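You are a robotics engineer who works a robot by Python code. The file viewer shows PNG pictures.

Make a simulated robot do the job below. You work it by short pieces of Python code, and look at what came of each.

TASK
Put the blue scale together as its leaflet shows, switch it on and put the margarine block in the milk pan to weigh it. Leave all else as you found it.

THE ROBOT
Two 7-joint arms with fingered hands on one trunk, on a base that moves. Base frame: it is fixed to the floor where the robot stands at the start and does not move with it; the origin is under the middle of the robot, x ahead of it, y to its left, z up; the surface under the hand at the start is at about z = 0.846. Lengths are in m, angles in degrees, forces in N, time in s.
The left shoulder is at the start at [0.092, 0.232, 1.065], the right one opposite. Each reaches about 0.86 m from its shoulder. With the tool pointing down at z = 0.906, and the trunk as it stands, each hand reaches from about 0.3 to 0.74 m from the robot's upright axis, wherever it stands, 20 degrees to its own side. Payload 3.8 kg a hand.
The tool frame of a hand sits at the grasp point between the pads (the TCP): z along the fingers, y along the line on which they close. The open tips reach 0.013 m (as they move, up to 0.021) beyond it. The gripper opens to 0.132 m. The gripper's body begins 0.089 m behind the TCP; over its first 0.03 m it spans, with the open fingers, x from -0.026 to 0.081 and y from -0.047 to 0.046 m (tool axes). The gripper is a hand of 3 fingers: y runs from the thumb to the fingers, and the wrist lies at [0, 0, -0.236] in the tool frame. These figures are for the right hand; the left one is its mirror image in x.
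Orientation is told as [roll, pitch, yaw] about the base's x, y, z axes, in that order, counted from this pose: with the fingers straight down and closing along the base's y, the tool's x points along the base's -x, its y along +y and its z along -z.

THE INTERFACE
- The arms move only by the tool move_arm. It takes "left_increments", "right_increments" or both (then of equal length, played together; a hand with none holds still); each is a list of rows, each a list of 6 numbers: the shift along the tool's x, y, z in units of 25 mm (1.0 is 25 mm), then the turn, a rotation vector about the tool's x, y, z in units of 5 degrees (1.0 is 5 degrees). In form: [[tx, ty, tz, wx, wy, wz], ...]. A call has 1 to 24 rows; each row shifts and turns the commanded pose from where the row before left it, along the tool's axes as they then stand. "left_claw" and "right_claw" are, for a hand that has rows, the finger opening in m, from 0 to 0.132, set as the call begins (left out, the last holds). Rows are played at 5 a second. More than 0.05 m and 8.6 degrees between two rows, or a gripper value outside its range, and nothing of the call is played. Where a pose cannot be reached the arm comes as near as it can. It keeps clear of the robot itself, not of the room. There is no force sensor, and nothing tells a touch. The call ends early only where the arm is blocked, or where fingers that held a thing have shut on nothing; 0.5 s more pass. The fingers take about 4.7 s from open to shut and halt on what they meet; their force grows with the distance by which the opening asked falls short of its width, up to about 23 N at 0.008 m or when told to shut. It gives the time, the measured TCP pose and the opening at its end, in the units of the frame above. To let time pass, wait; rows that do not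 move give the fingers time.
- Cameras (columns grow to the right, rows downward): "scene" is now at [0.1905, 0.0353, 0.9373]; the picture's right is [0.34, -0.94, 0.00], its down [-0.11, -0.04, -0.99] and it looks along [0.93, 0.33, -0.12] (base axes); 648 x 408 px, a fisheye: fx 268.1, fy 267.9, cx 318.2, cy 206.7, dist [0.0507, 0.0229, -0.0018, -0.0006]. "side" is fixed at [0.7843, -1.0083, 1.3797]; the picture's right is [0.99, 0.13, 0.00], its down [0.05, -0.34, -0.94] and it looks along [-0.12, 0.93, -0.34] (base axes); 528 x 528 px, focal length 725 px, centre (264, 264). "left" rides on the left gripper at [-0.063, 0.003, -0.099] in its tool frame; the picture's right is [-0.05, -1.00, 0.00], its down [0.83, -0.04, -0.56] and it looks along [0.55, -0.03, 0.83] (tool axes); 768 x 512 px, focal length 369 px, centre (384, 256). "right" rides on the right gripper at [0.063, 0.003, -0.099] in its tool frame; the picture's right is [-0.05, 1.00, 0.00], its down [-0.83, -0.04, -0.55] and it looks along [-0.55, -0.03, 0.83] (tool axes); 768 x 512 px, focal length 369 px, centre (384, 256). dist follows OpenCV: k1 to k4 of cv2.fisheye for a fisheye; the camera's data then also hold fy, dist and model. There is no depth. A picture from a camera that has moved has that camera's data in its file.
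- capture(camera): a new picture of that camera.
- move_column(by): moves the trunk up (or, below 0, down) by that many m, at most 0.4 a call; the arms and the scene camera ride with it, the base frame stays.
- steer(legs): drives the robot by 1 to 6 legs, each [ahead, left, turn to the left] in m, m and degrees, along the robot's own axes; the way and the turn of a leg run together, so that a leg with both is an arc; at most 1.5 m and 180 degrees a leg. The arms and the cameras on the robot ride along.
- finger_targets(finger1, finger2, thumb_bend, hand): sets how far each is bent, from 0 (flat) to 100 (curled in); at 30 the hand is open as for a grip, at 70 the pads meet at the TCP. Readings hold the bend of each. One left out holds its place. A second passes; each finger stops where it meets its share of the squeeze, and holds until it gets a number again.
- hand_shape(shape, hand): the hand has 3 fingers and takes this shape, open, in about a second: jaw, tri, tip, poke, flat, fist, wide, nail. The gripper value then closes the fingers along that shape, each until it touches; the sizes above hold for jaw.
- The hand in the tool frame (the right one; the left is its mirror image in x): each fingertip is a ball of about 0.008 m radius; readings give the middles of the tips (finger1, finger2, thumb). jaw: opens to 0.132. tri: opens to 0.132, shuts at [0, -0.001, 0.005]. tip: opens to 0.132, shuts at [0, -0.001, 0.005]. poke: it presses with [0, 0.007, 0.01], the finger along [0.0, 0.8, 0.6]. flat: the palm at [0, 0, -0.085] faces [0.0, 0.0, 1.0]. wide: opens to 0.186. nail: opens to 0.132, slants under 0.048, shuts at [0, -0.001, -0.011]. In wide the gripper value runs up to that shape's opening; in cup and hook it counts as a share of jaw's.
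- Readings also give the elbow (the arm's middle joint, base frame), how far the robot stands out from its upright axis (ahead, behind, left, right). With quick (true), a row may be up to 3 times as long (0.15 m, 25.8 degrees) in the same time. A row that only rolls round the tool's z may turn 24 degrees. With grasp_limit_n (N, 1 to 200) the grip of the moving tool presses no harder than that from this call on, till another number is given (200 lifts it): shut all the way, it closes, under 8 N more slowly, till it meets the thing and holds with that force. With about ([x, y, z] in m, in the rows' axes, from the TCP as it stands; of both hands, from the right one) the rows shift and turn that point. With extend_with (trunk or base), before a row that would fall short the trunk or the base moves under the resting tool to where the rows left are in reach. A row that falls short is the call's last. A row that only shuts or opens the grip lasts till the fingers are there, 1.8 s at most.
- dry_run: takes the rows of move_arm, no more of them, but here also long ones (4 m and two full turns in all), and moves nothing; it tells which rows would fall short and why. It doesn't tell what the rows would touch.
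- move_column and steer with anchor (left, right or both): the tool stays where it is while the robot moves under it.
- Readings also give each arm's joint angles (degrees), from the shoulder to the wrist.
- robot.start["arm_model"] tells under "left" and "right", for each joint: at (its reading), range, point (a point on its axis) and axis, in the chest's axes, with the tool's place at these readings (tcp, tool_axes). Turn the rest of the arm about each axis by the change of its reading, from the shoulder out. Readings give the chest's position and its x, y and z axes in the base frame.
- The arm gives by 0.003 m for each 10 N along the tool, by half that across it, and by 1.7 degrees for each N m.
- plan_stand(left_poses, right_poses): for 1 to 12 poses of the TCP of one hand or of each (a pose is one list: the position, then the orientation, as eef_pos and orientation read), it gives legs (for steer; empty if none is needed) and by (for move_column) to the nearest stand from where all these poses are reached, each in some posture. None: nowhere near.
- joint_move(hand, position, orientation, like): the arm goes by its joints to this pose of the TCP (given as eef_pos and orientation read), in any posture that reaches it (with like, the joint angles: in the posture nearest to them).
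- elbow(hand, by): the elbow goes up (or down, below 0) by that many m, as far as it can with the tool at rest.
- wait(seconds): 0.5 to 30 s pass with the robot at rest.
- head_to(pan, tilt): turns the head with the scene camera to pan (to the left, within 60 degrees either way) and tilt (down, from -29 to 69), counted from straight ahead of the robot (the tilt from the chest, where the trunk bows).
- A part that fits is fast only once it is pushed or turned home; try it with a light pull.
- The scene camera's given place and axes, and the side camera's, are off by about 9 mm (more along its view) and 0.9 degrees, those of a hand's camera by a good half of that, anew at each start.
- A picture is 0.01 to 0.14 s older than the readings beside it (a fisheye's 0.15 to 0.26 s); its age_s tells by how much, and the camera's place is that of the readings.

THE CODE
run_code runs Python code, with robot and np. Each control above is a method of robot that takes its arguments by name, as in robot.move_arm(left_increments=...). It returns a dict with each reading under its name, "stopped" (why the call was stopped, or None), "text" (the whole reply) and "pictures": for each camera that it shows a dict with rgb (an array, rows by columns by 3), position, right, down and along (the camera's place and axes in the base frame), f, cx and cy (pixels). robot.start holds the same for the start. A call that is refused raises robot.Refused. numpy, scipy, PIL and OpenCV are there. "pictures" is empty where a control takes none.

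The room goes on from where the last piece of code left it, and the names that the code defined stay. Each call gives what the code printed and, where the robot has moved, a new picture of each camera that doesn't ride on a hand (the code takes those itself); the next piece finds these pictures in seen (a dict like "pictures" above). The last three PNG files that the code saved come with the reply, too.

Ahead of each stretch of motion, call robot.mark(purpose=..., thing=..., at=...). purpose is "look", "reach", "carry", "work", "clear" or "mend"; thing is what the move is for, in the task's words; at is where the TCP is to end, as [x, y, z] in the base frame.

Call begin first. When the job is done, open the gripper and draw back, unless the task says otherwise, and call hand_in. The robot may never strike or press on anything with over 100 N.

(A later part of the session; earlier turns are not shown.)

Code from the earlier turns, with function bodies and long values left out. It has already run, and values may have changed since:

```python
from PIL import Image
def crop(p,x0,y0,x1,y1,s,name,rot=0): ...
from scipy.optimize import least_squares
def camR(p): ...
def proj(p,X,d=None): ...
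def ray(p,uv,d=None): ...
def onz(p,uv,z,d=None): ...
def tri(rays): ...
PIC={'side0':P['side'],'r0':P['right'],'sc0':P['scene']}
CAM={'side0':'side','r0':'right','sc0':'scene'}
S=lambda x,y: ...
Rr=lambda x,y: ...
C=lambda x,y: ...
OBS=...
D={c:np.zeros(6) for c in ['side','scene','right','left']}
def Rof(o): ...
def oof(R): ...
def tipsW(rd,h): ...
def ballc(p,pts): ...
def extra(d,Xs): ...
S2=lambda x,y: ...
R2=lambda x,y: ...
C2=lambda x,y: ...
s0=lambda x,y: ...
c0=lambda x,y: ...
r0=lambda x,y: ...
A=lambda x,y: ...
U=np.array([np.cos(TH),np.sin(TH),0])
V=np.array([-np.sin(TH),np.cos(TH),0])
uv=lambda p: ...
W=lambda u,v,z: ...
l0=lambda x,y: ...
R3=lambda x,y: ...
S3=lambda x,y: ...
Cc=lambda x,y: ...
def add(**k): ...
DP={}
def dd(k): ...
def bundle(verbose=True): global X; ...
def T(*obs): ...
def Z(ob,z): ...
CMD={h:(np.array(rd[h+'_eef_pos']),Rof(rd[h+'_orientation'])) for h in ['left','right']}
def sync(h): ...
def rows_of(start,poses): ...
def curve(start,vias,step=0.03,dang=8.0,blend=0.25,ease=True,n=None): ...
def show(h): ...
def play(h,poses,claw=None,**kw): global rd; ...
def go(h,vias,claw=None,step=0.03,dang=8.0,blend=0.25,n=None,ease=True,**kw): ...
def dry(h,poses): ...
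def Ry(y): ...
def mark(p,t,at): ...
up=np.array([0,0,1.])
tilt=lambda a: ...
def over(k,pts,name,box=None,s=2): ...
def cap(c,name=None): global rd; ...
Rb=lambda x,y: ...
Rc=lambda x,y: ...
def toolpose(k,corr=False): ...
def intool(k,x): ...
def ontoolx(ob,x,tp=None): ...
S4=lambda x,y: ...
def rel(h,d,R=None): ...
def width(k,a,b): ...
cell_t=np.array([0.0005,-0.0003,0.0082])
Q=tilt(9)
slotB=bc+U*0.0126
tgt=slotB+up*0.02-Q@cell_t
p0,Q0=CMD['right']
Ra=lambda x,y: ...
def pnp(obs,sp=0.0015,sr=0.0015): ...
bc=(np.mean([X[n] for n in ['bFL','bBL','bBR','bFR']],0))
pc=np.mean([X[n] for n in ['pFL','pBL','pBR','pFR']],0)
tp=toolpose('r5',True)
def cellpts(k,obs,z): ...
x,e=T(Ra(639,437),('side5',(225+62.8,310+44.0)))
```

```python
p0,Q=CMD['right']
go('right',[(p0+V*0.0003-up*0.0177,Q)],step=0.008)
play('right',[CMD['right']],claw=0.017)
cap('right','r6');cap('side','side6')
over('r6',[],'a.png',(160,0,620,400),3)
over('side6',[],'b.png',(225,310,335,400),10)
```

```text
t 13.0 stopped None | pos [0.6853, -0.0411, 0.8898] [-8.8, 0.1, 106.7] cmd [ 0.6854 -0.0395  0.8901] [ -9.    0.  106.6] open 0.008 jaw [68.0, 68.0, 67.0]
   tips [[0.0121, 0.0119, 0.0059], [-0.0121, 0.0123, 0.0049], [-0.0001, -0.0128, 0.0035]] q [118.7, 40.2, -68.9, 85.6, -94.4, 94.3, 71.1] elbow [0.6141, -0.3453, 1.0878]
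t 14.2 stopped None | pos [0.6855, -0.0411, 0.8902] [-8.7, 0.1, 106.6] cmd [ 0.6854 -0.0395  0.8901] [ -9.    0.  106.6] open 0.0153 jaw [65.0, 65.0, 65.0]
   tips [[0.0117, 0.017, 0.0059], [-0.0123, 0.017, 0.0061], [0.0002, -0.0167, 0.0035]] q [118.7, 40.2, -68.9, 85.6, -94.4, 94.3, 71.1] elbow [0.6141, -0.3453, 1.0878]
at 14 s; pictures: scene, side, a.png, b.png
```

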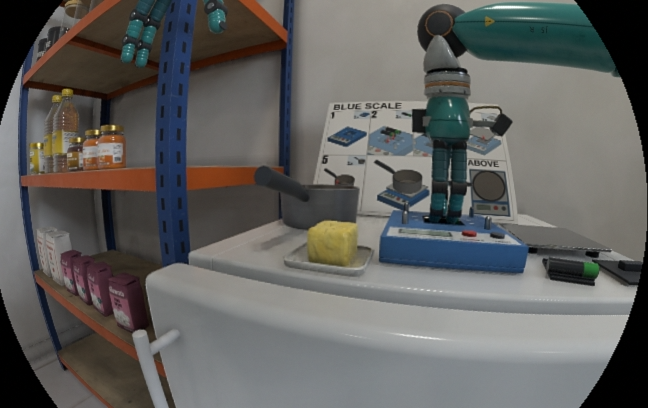

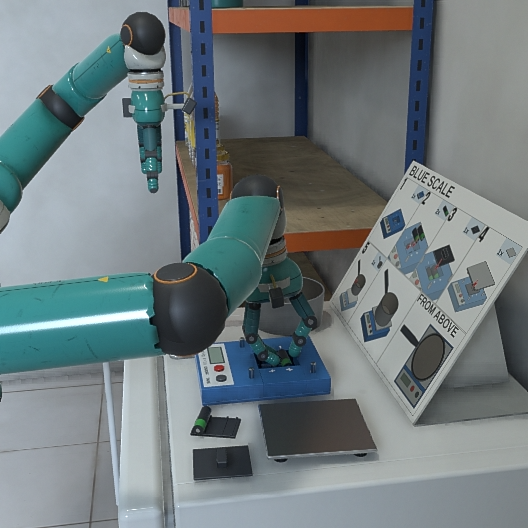

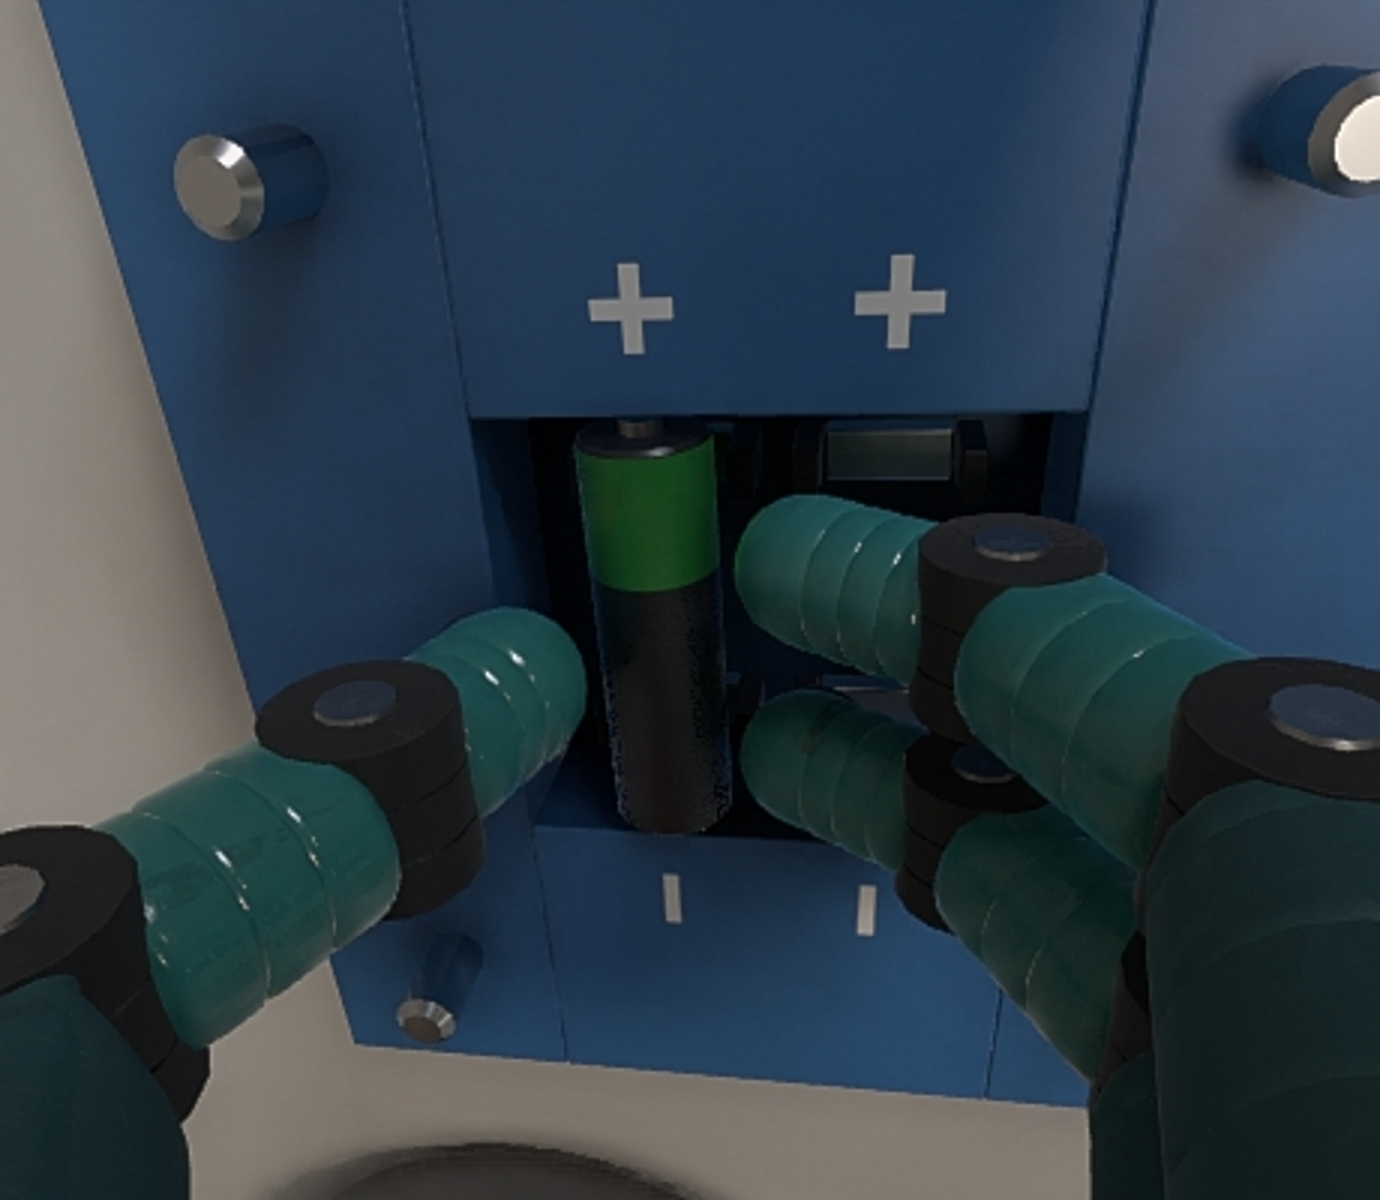

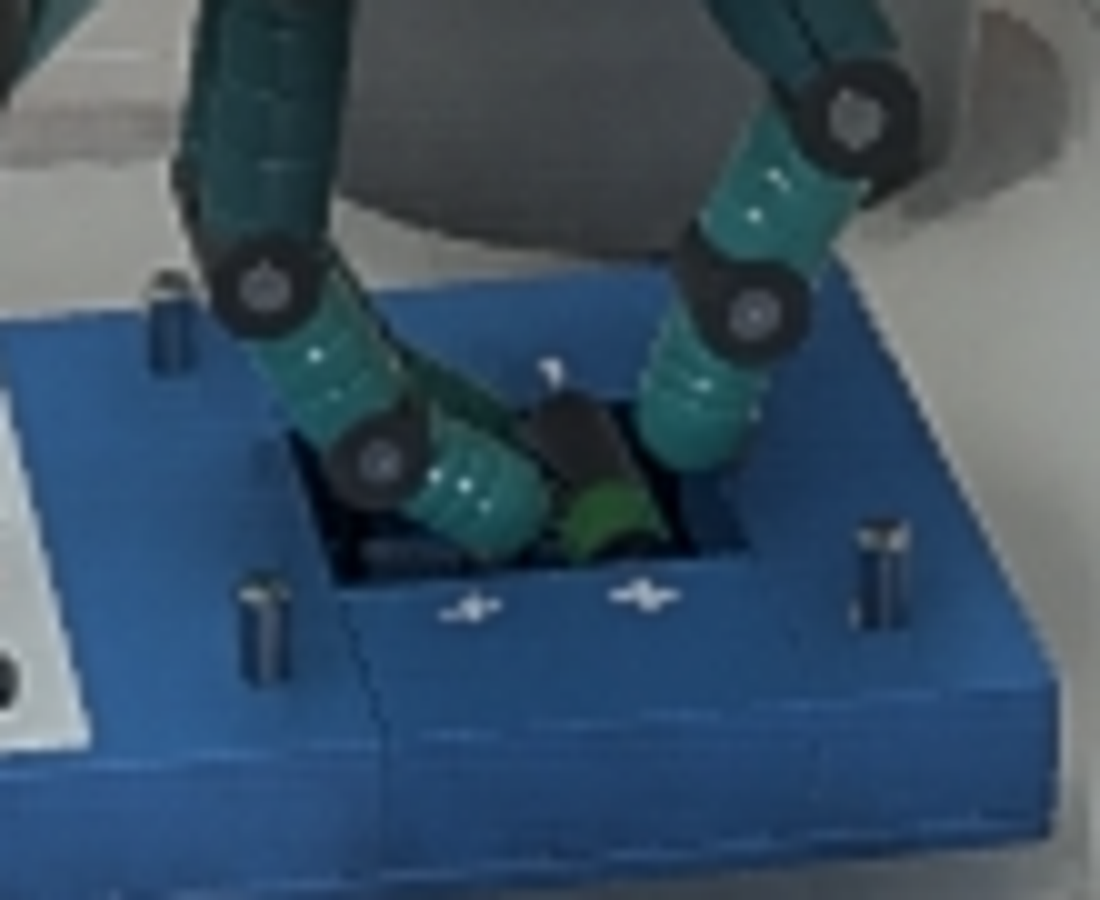

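```python
Ra=lambda x,y:('r6',(160+x/3,y/3))
pnp([('pBR',Ra(209,188)),('plus2',Ra(630.5,309)),('plus1',Ra(900.5,301.5)),('bBR',Ra(470,417)),('bFR',Ra(1088,410)),('pBL',Ra(424,1026)),('sBL',Ra(354,1043)),('min2',Ra(672,898)),('min1',Ra(866,910)),('bBL',Ra(534,824))])
tp=toolpose('r6',True);print(uv(tp[0]-bc)*1000)
def cellfit(a,b):
    for z in [-3,-5,-7,-9,-11,-13]:
        A_,B_=Z(a,bc[2]+z/1000),Z(b,bc[2]+z/1000); print(z,uv(A_-bc)*1000,uv(B_-bc)*1000,np.linalg.norm(A_-B_)*1000)
cellfit(Ra(644,436),Ra(674,802))
mark('work','first battery',bc+U*0.0127+up*0.003)
off=CMD['right'][0]-tp[0]; print(off)
Q=Ry(106.6)
go('right',[(bc+U*0.0125+V*0.0004+up*0.0145+off,Q)],claw=0.0,n=3,grasp_limit_n=200)
go('right',[(bc+U*0.0125+V*0.0004+up*0.0025+off,Q)],step=0.004)
cap('right','r7');cap('side','side7')
over('r7',[],'a.png',(160,0,620,400),3)
over('side7',[],'b.png',(225,310,335,400),10)
```

```text
r6 [0.3014 0.758  0.2077] [-0.0177  0.0184  0.0064] [0.3 0.4 0.2 0.2 0.1 0.3 0.5 0.4 0.6 0.5]
[10.3589  0.453  11.3056]
-3 [ 13.1085 -23.3636  -3.    ] [12.3411 23.7841 -3.    ] 47.15390104766377
-5 [ 13.5164 -22.7525  -5.    ] [12.7355 25.2197 -5.    ] 47.978631055494006
-7 [ 13.9243 -22.1415  -7.    ] [13.13   26.6554 -7.    ] 48.80336106332427
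-9 [ 14.3322 -21.5305  -9.    ] [13.5244 28.091  -9.    ] 49.62809107115449
-11 [ 14.7401 -20.9195 -11.    ] [ 13.9189  29.5267 -11.    ] 50.45282107898471
-13 [ 15.148  -20.3084 -13.    ] [ 14.3134  30.9623 -13.    ] 51.27755108681494
[ 0.001   0.0013 -0.0014]
t 15.3 stopped None | pos [0.6876, -0.0405, 0.8939] [0.3, -0.2, 106.5] cmd [ 0.6875 -0.0389  0.8933] [  0.    0.  106.6] open 0.0 jaw [71.0, 71.0, 70.0]
   tips [[0.0119, 0.006, 0.0039], [-0.013, 0.0058, 0.0052], [-0.0001, -0.006, 0.003]] q [119.3, 36.8, -67.8, 74.1, -87.7, 98.6, 63.9] elbow [0.6108, -0.3265, 1.0848]
t 16.4 stopped None | pos [0.6869, -0.0409, 0.8883] [0.0, -0.3, 106.7] cmd [ 0.6875 -0.0389  0.8813] [  0.    0.  106.6] open 0.0 jaw [71.0, 71.0, 70.0]
   tips [[0.0126, 0.0051, 0.0047], [-0.0116, 0.0044, 0.0051], [-0.0001, -0.005, 0.0034]] q [118.6, 36.8, -67.9, 74.4, -88.2, 97.9, 63.9] elbow [0.6106, -0.3296, 1.081]
at 16 s; pictures: scene, side, a.png, b.png
```

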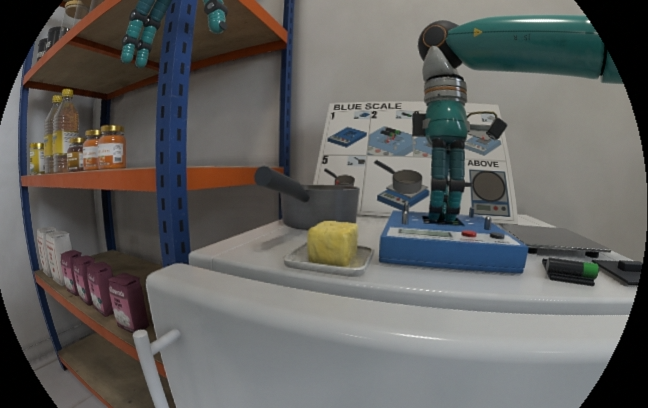

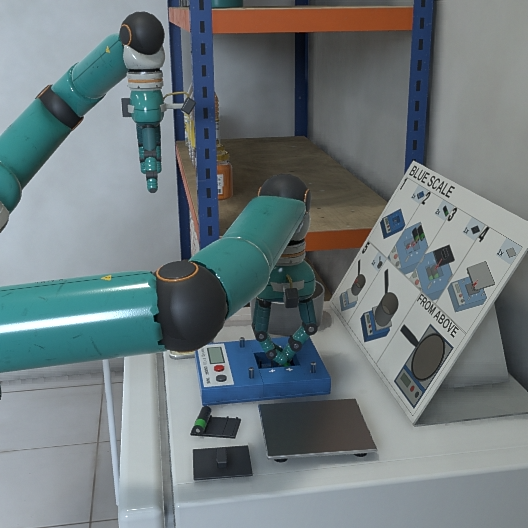

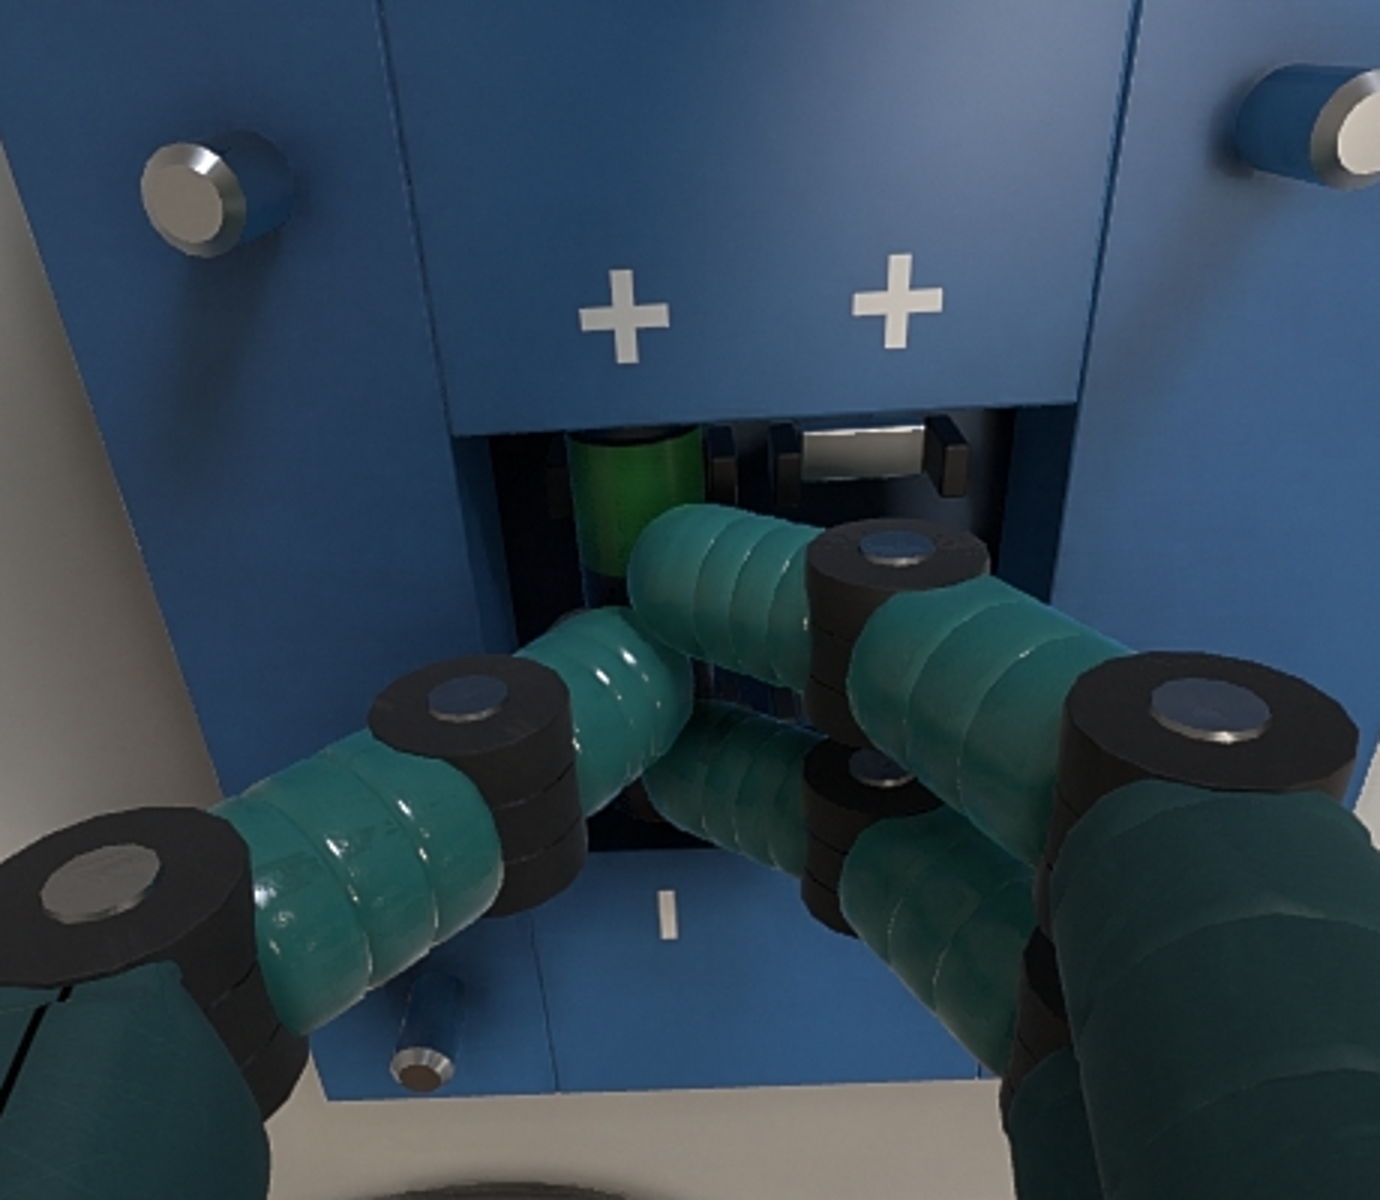

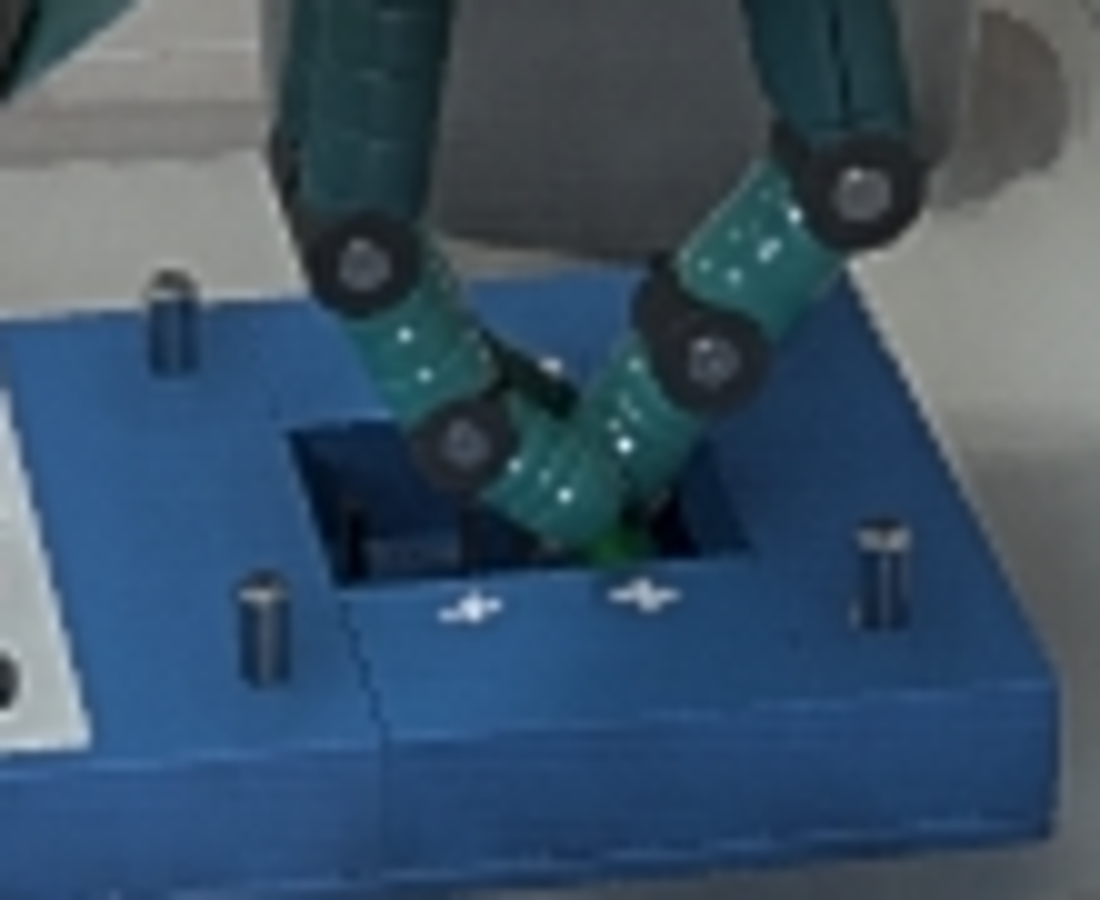

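```python
Ra=lambda x,y:('r7',(160+x/3,y/3))
pnp([('pBR',Ra(183,203)),('plus2',Ra(624,316.5)),('plus1',Ra(897.5,301.5)),('bBR',Ra(452,436)),('bFR',Ra(1077,402)),('pBL',Ra(419,1075)),('sBL',Ra(326,1100)),('min2',Ra(668,915))])
tp=toolpose('r7',True);print(uv(tp[0]-bc)*1000)
print('dist from width',0.0145/width('r7',Ra(568,440),Ra(703,436)), 0.0145/width('r6',('r6',(160+574/3,446/3)),('r6',(160+714/3,441/3))))
for z in [2,0,-2,-3,-4,-5]:
    print(z,'green top edge now',uv(Z(Ra(636,444),bc[2]+z/1000)-bc)*1000,'before',uv(Z(('r6',(160+645/3,460/3)),bc[2]+z/1000)-bc)*1000)
# floor of the empty clip, from three views
x,e=T(Ra(863,478),('r5',(160+892/3,437/3)),('r6',(160+889/3,480/3)));print(uv(x-bc)*1000,e)
for z in [-16,-17,-18,-19]: print(z,uv(Z(('r2',(230+615/5,310+560/5)),bc[2]+z/1000)-bc)*1000,uv(Z(Ra(863,478),bc[2]+z/1000)-bc)*1000)
im=Image.new('RGB',(1400,600))
for i,k in enumerate(['side6','side7']):
    g=(np.clip(PIC[k]['rgb']/255*1.8,0,1)**0.7*255).astype(np.uint8)
    im.paste(Image.fromarray(g[345:375,268:303]).resize((700,600),Image.BICUBIC),(700*i,0))
im.save('a.png')
g=(np.clip(PIC['r7']['rgb']/255*2.5,0,1)**0.7*255).astype(np.uint8);crop({'rgb':g},310,125,500,300,6,'b.png')
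```

```text
r7 [0.5734 2.1185 0.6843] [-0.0283 -0.0052  0.022 ] [0.5 0.4 0.2 0.4 0.2 0.2 0.5 0.8]
[11.4661  0.3868  7.9552]
dist from width 0.12444575531215712 0.1197878054658026
2 green top edge now [ 12.4308 -25.2787   2.    ] before [ 12.1493 -22.4414   2.    ]
0 green top edge now [ 12.5353 -24.6503   0.    ] before [ 12.5583 -21.7856   0.    ]
-2 green top edge now [ 12.6397 -24.022   -2.    ] before [ 12.9673 -21.1297  -2.    ]
-3 green top edge now [ 12.6919 -23.7079  -3.    ] before [ 13.1718 -20.8018  -3.    ]
-4 green top edge now [ 12.7441 -23.3937  -4.    ] before [ 13.3763 -20.4739  -4.    ]
-5 green top edge now [ 12.7963 -23.0796  -5.    ] before [ 13.5808 -20.146   -5.    ]
[-12.7195 -14.1414 -16.3998] [0.2, 0.1, 0.2]
-16 [-13.3495  12.9601 -16.    ] [-12.6604 -14.3637 -16.    ]
-17 [-12.6576  14.3853 -17.    ] [-12.8155 -14.0077 -17.    ]
-18 [-11.9657  15.8106 -18.    ] [-12.9705 -13.6516 -18.    ]
-19 [-11.2738  17.2358 -19.    ] [-13.1256 -13.2956 -19.    ]
at 16 s; pictures: a.png, b.png
```

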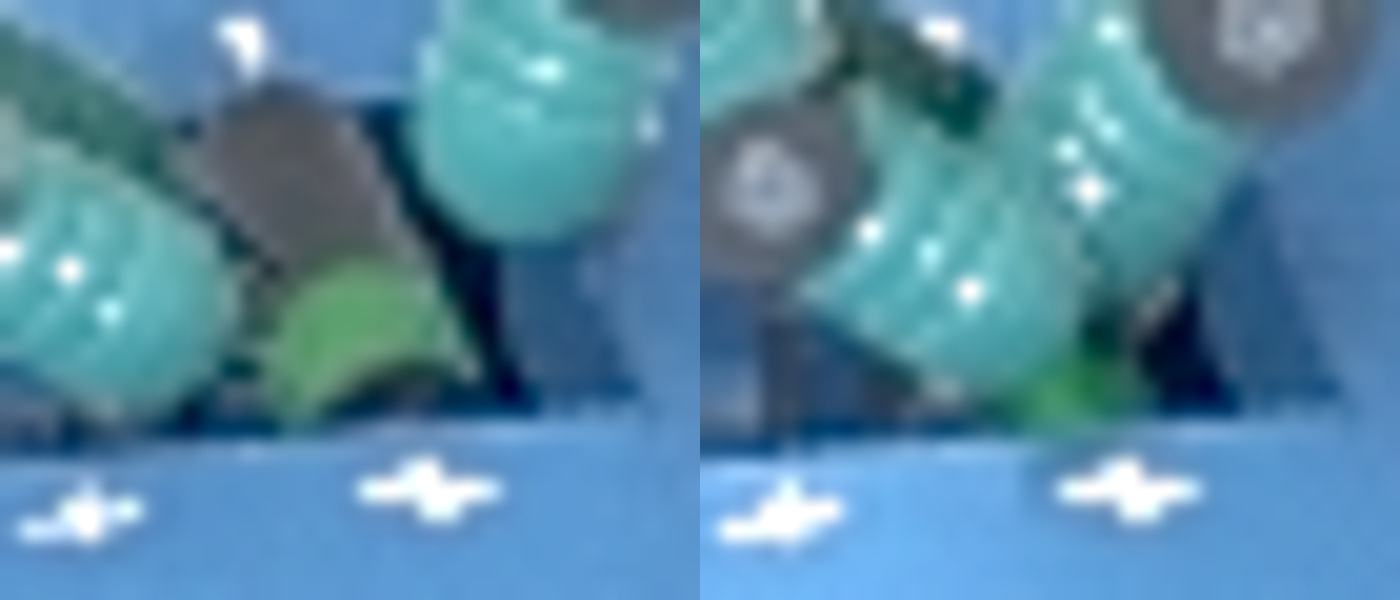

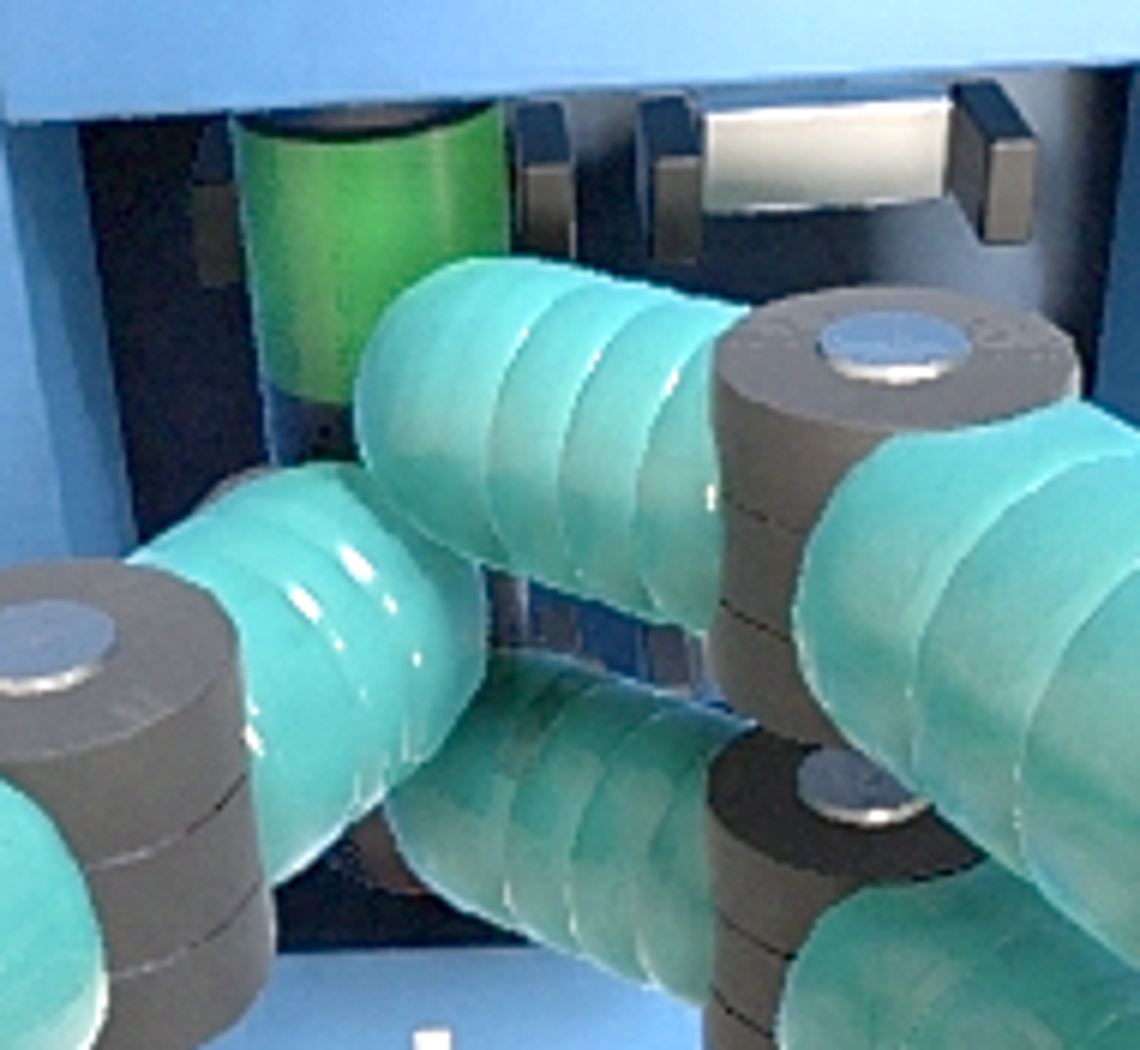

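```python
c1=(X['c1p']+X['c1m'])/2+np.array([0.0026,0,0])
off=np.array([0.0005,0.0012,-0.0005])
mark('reach','second battery',c1+up*0.008)
p0,Q=CMD['right']
poses=curve(CMD['right'],[(p0+up*0.042,Q),(c1+off+np.array([0.008,0.02,0.06]),Ry(90)),(c1+off+up*0.034,Ry(89))],step=0.028,blend=0.2)
play('right',[(p0+up*0.012,Q)])
play('right',poses[1:],claw=0.018)
cap('right','r8');cap('side','side8')
over('r8',[],'a.png',(180,80,560,512),3)
over('side8',[],'b.png',(170,330,335,445),8)
```

```text
t 17.1 stopped None | pos [0.6873, -0.041, 0.8926] [0.2, -0.3, 106.5] cmd [ 0.6875 -0.0389  0.8933] [  0.    0.  106.6] open 0.0 jaw [72.0, 72.0, 70.0]
   tips [[0.012, 0.0039, 0.0041], [-0.0117, 0.0043, 0.0046], [-0.0001, -0.005, 0.0034]] q [119.2, 36.7, -67.8, 73.9, -87.9, 98.5, 63.8] elbow [0.6093, -0.3244, 1.0868]
t 19.4 stopped None | pos [0.5962, -0.1944, 0.8968] [-0.1, -0.1, 89.2] cmd [ 0.5935 -0.1931  0.8966] [ 0.  0. 89.] open 0.0181 jaw [65.0, 65.0, 64.0]
   tips [[0.0116, 0.0176, 0.0048], [-0.0117, 0.0166, 0.0061], [0.0, -0.0177, 0.0041]] q [112.2, 65.8, -62.7, 118.8, -79.3, 97.0, 97.2] elbow [0.601, -0.4919, 1.0934]
at 19 s; pictures: scene, side, a.png, b.png
```

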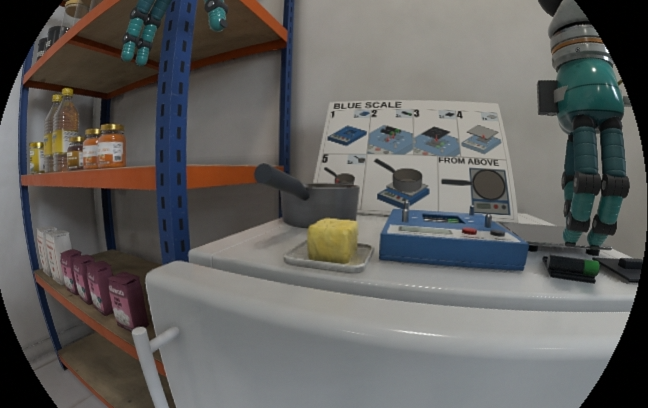

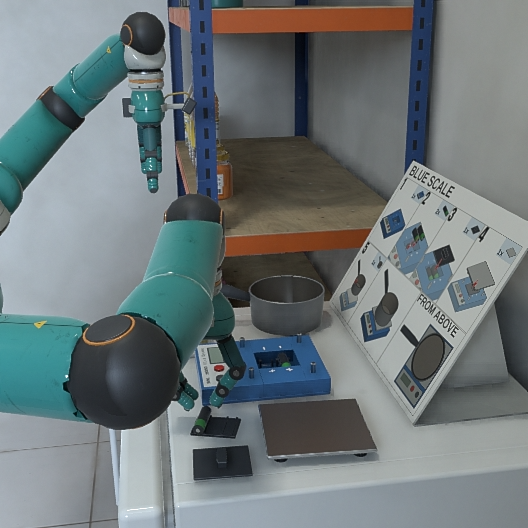

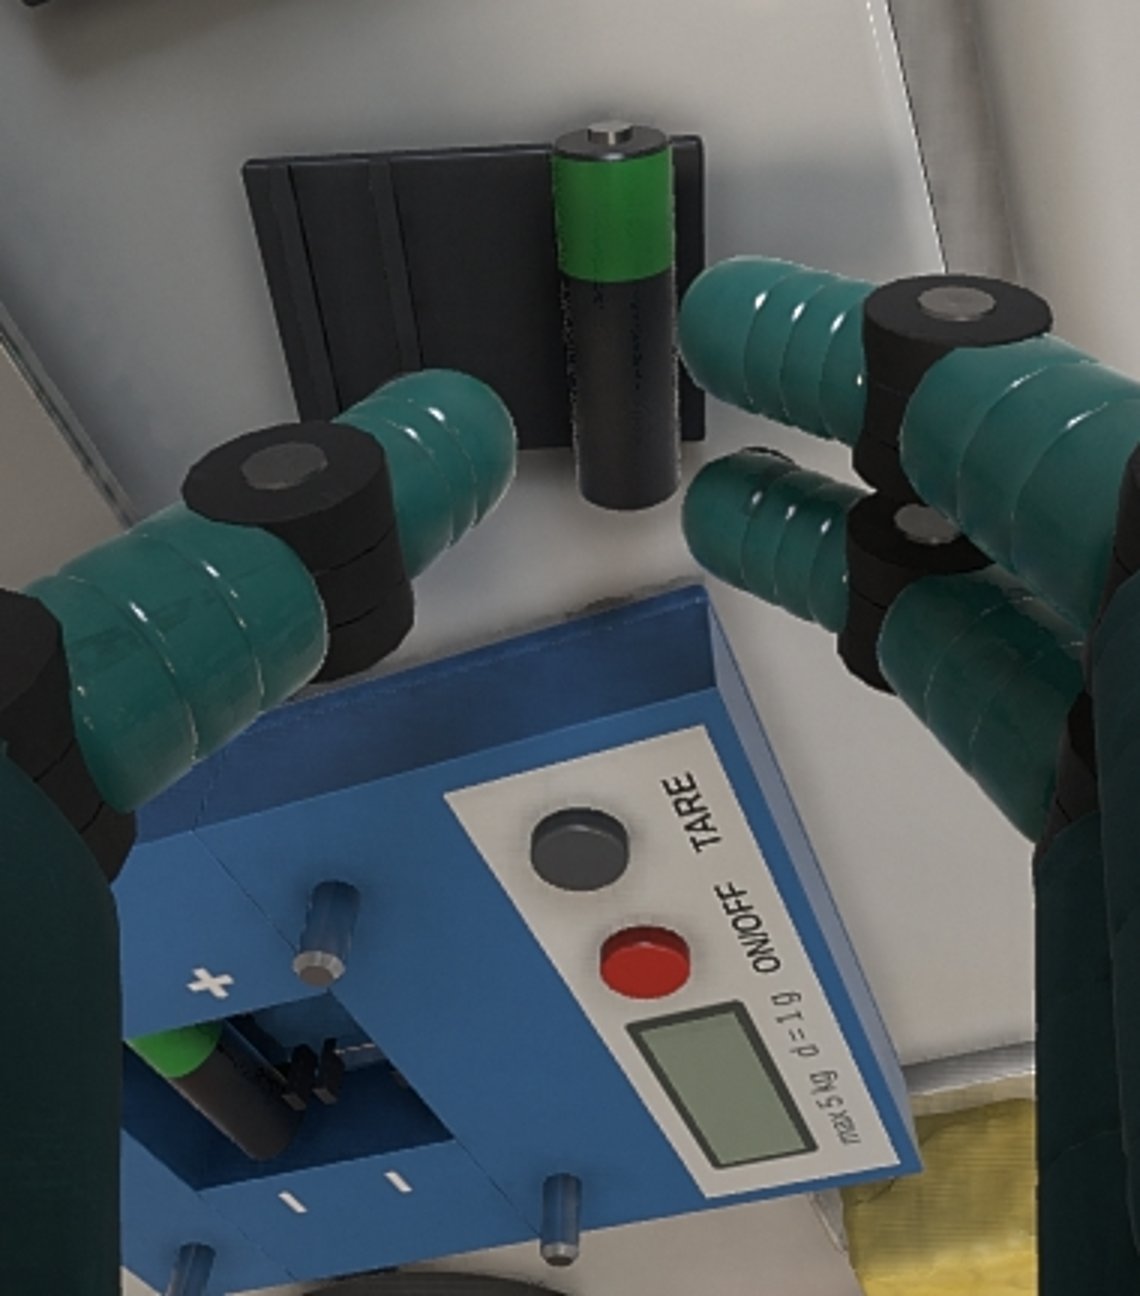

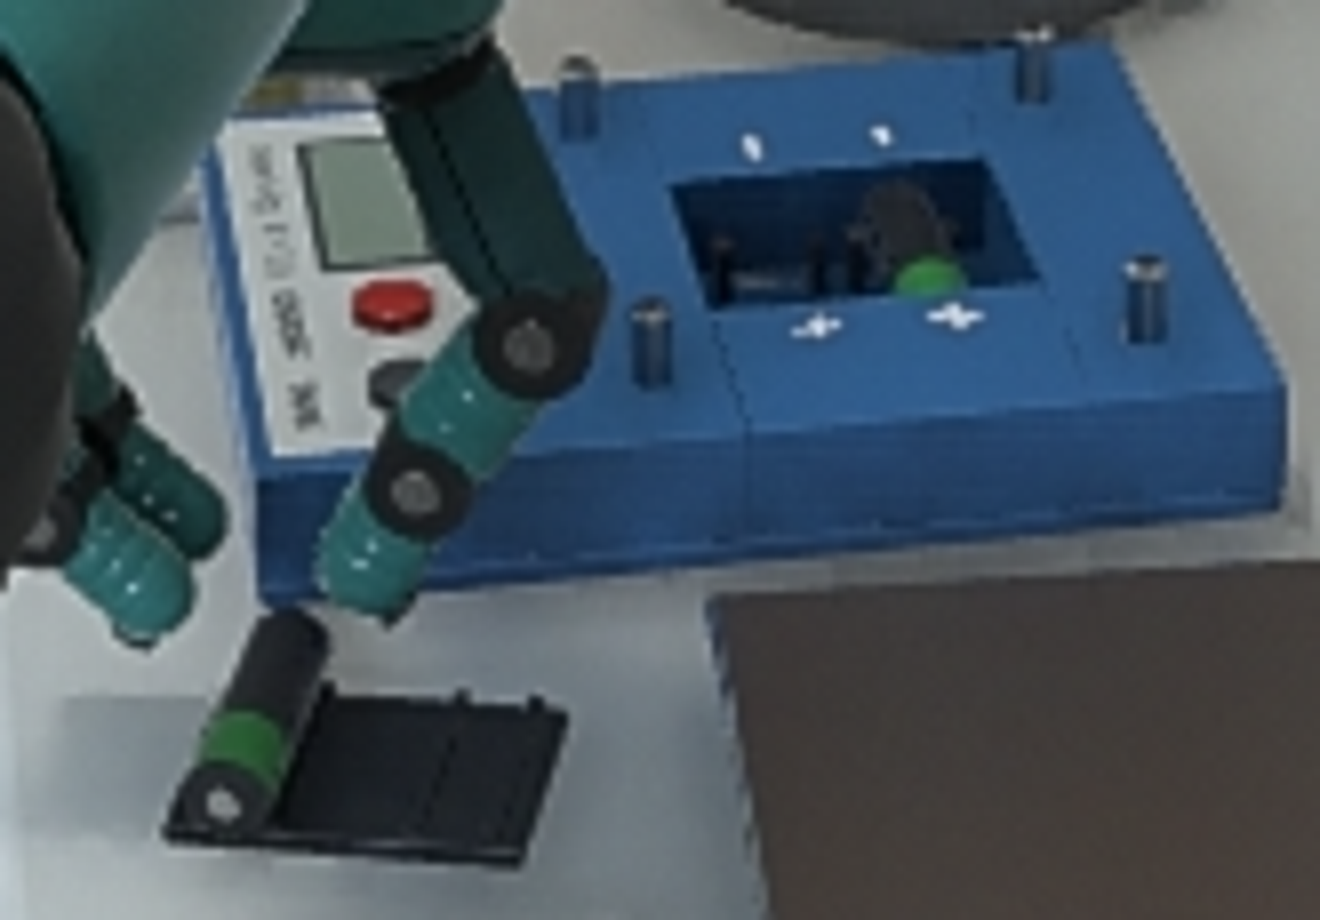

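```python
Ra=lambda x,y:('r8',(180+x/3,80+y/3)); Sa=lambda x,y:('side8',(170+x/8,330+y/8))
pnp([('red',Ra(646,970)),('tare',Ra(580,857)),('pFR',Ra(316,976)),('pFL',Ra(560,1260)),('plus1',Ra(210,983)),('min1',Ra(398,1182)),('min2',Ra(292,1202)),('bFL',Ra(457,1139)),('bBL',Ra(198,1191)),('sFR',Ra(718,686))])
print('cell1 green edge top',[uv(T(Ra(172,1076),Sa(927,257))[0]-bc)*1000],'end top',uv(T(Ra(262,1159),Sa(893,180))[0]-bc)*1000)
x,e=T(Ra(610,127),Sa(222,802));print(x,e,X['c1p'],X['c2p'])
for ob in [Ra(611,140),Ra(630,486)]: print(intool('r8',Z(ob,X['c2p'][2]))*1000)
print(toolpose('r8',True)[0]-CMD['right'][0])
```

```text
r8 [0.9752 1.4837 0.4463] [-0.0444  0.0028 -0.0118] [0.3 0.3 0.7 0.3 0.4 0.3 0.2 0.7 0.4 0.5]
cell1 green edge top [array([ 12.1402, -11.8104,  -0.6814])] end top [11.9005 21.6133 -1.1583]
[ 0.5927 -0.2201  0.8636] [0.3, 0.1] [ 0.5901 -0.2182  0.8628] [ 0.6264 -0.2189  0.863 ]
[24.512   2.2657 33.7762]
[-23.869    2.3233  33.8051]
[ 0.002  -0.0008  0.0002]
at 19 s; pictures: none, as the robot has not moved
```

```python
play('right',[rel('right',d) for d in [[0.2,1.6,5],[0.3,2.6,14],[0.3,2.6,22.5],[0.3,2.6,26.3]]])
play('right',[CMD['right']],claw=0.0,grasp_limit_n=10)
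slotF=bc-U*0.0126
mark('carry','second battery',slotF+up*0.011)
p0,Q=CMD['right']
play('right',[(p0+up*z,Q) for z in [0.003,0.009,0.017,0.024]])
cap('right','r9')
over('r9',[],'a.png',(200,80,600,400),3.5)
```

```text
t 20.5 stopped None | pos [0.5906, -0.1954, 0.8692] [0.0, 0.0, 89.2] cmd [ 0.5909 -0.1934  0.8703] [ 0.  0. 89.] open 0.0181 jaw [65.0, 65.0, 64.0]
   tips [[0.0116, 0.0176, 0.0048], [-0.0117, 0.0166, 0.0061], [0.0, -0.0177, 0.0041]] q [109.4, 65.4, -64.0, 120.7, -82.5, 94.8, 98.2] elbow [0.6016, -0.4932, 1.0811]
t 21.6 stopped None | pos [0.5905, -0.1954, 0.8695] [0.0, 0.0, 89.2] cmd [ 0.5909 -0.1934  0.8703] [ 0.  0. 89.] open 0.0107 jaw [68.0, 68.0, 66.0]
   tips [[0.0123, 0.0125, 0.0046], [-0.0121, 0.012, 0.0051], [0.0004, -0.0133, 0.003]] q [109.4, 65.4, -64.0, 120.7, -82.5, 94.8, 98.3] elbow [0.6016, -0.4932, 1.0811]
t 22.8 stopped None | pos [0.5903, -0.1948, 0.8935] [-0.1, 0.0, 89.2] cmd [ 0.5909 -0.1934  0.8943] [ 0.  0. 89.] open 0.0092 jaw [68.0, 68.0, 67.0]
   tips [[0.0123, 0.0125, 0.0046], [-0.0121, 0.012, 0.0051], [-0.0002, -0.0124, 0.0044]] q [111.8, 65.5, -62.4, 119.8, -79.6, 97.0, 98.2] elbow [0.597, -0.4908, 1.0873]
at 23 s; pictures: scene, side, a.png
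```

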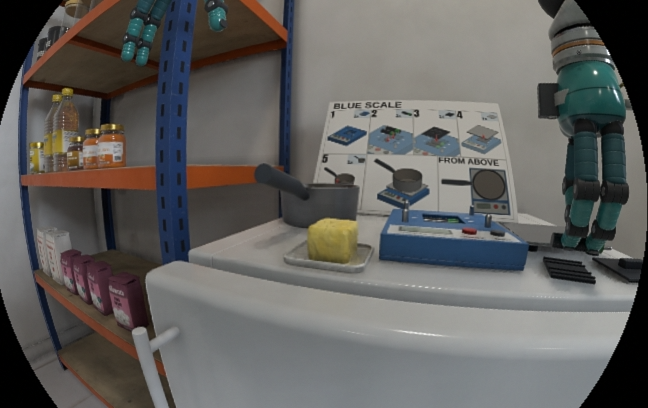

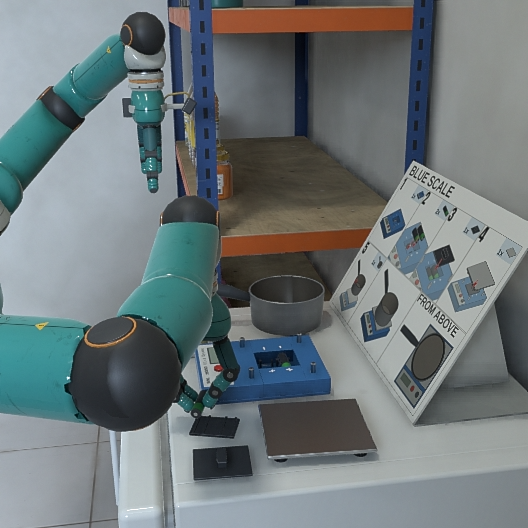

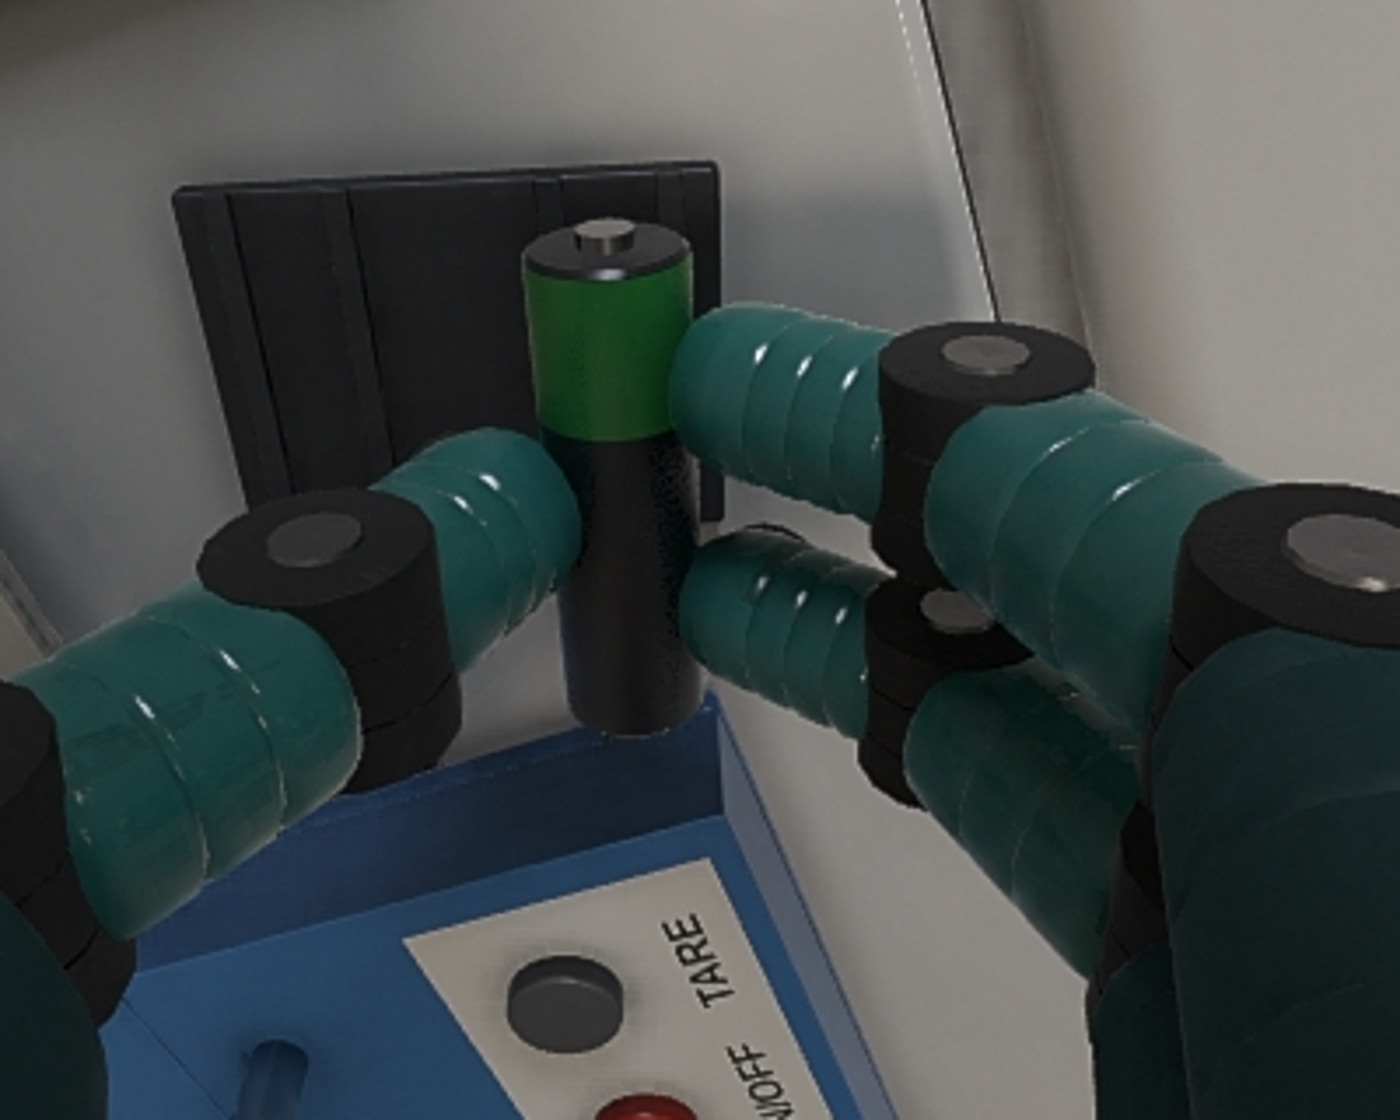

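```python
cell_t=np.array([0.0005,-0.0007,0.008])
Q=tilt(-7)
tgt=slotF+up*0.019-Q@cell_t+np.array([0.0005,0.001,0])
p0,Q0=CMD['right']
go('right',[(p0+np.array([0.003,0.012,0.034]),Ry(91)),(tgt+np.array([-0.005,-0.012,0.02]),Q),(tgt,Q)],step=0.028)
cap('right','r10');cap('side','side10')
over('r10',[],'a.png',(130,0,610,400),3)
over('side10',[],'b.png',(225,310,335,400),10)
```

```text
t 25.1 stopped None | pos [0.6637, -0.048, 0.907] [6.9, 0.2, 106.5] cmd [ 0.6632 -0.0462  0.9072] [  7.   -0.  106.6] open 0.0092 jaw [68.0, 68.0, 67.0]
   tips [[0.0123, 0.0125, 0.0046], [-0.0121, 0.012, 0.0051], [-0.0002, -0.0124, 0.0044]] q [122.0, 36.6, -70.5, 72.1, -79.1, 101.0, 64.0] elbow [0.6099, -0.3215, 1.1032]
at 25 s; pictures: scene, side, a.png, b.png
```

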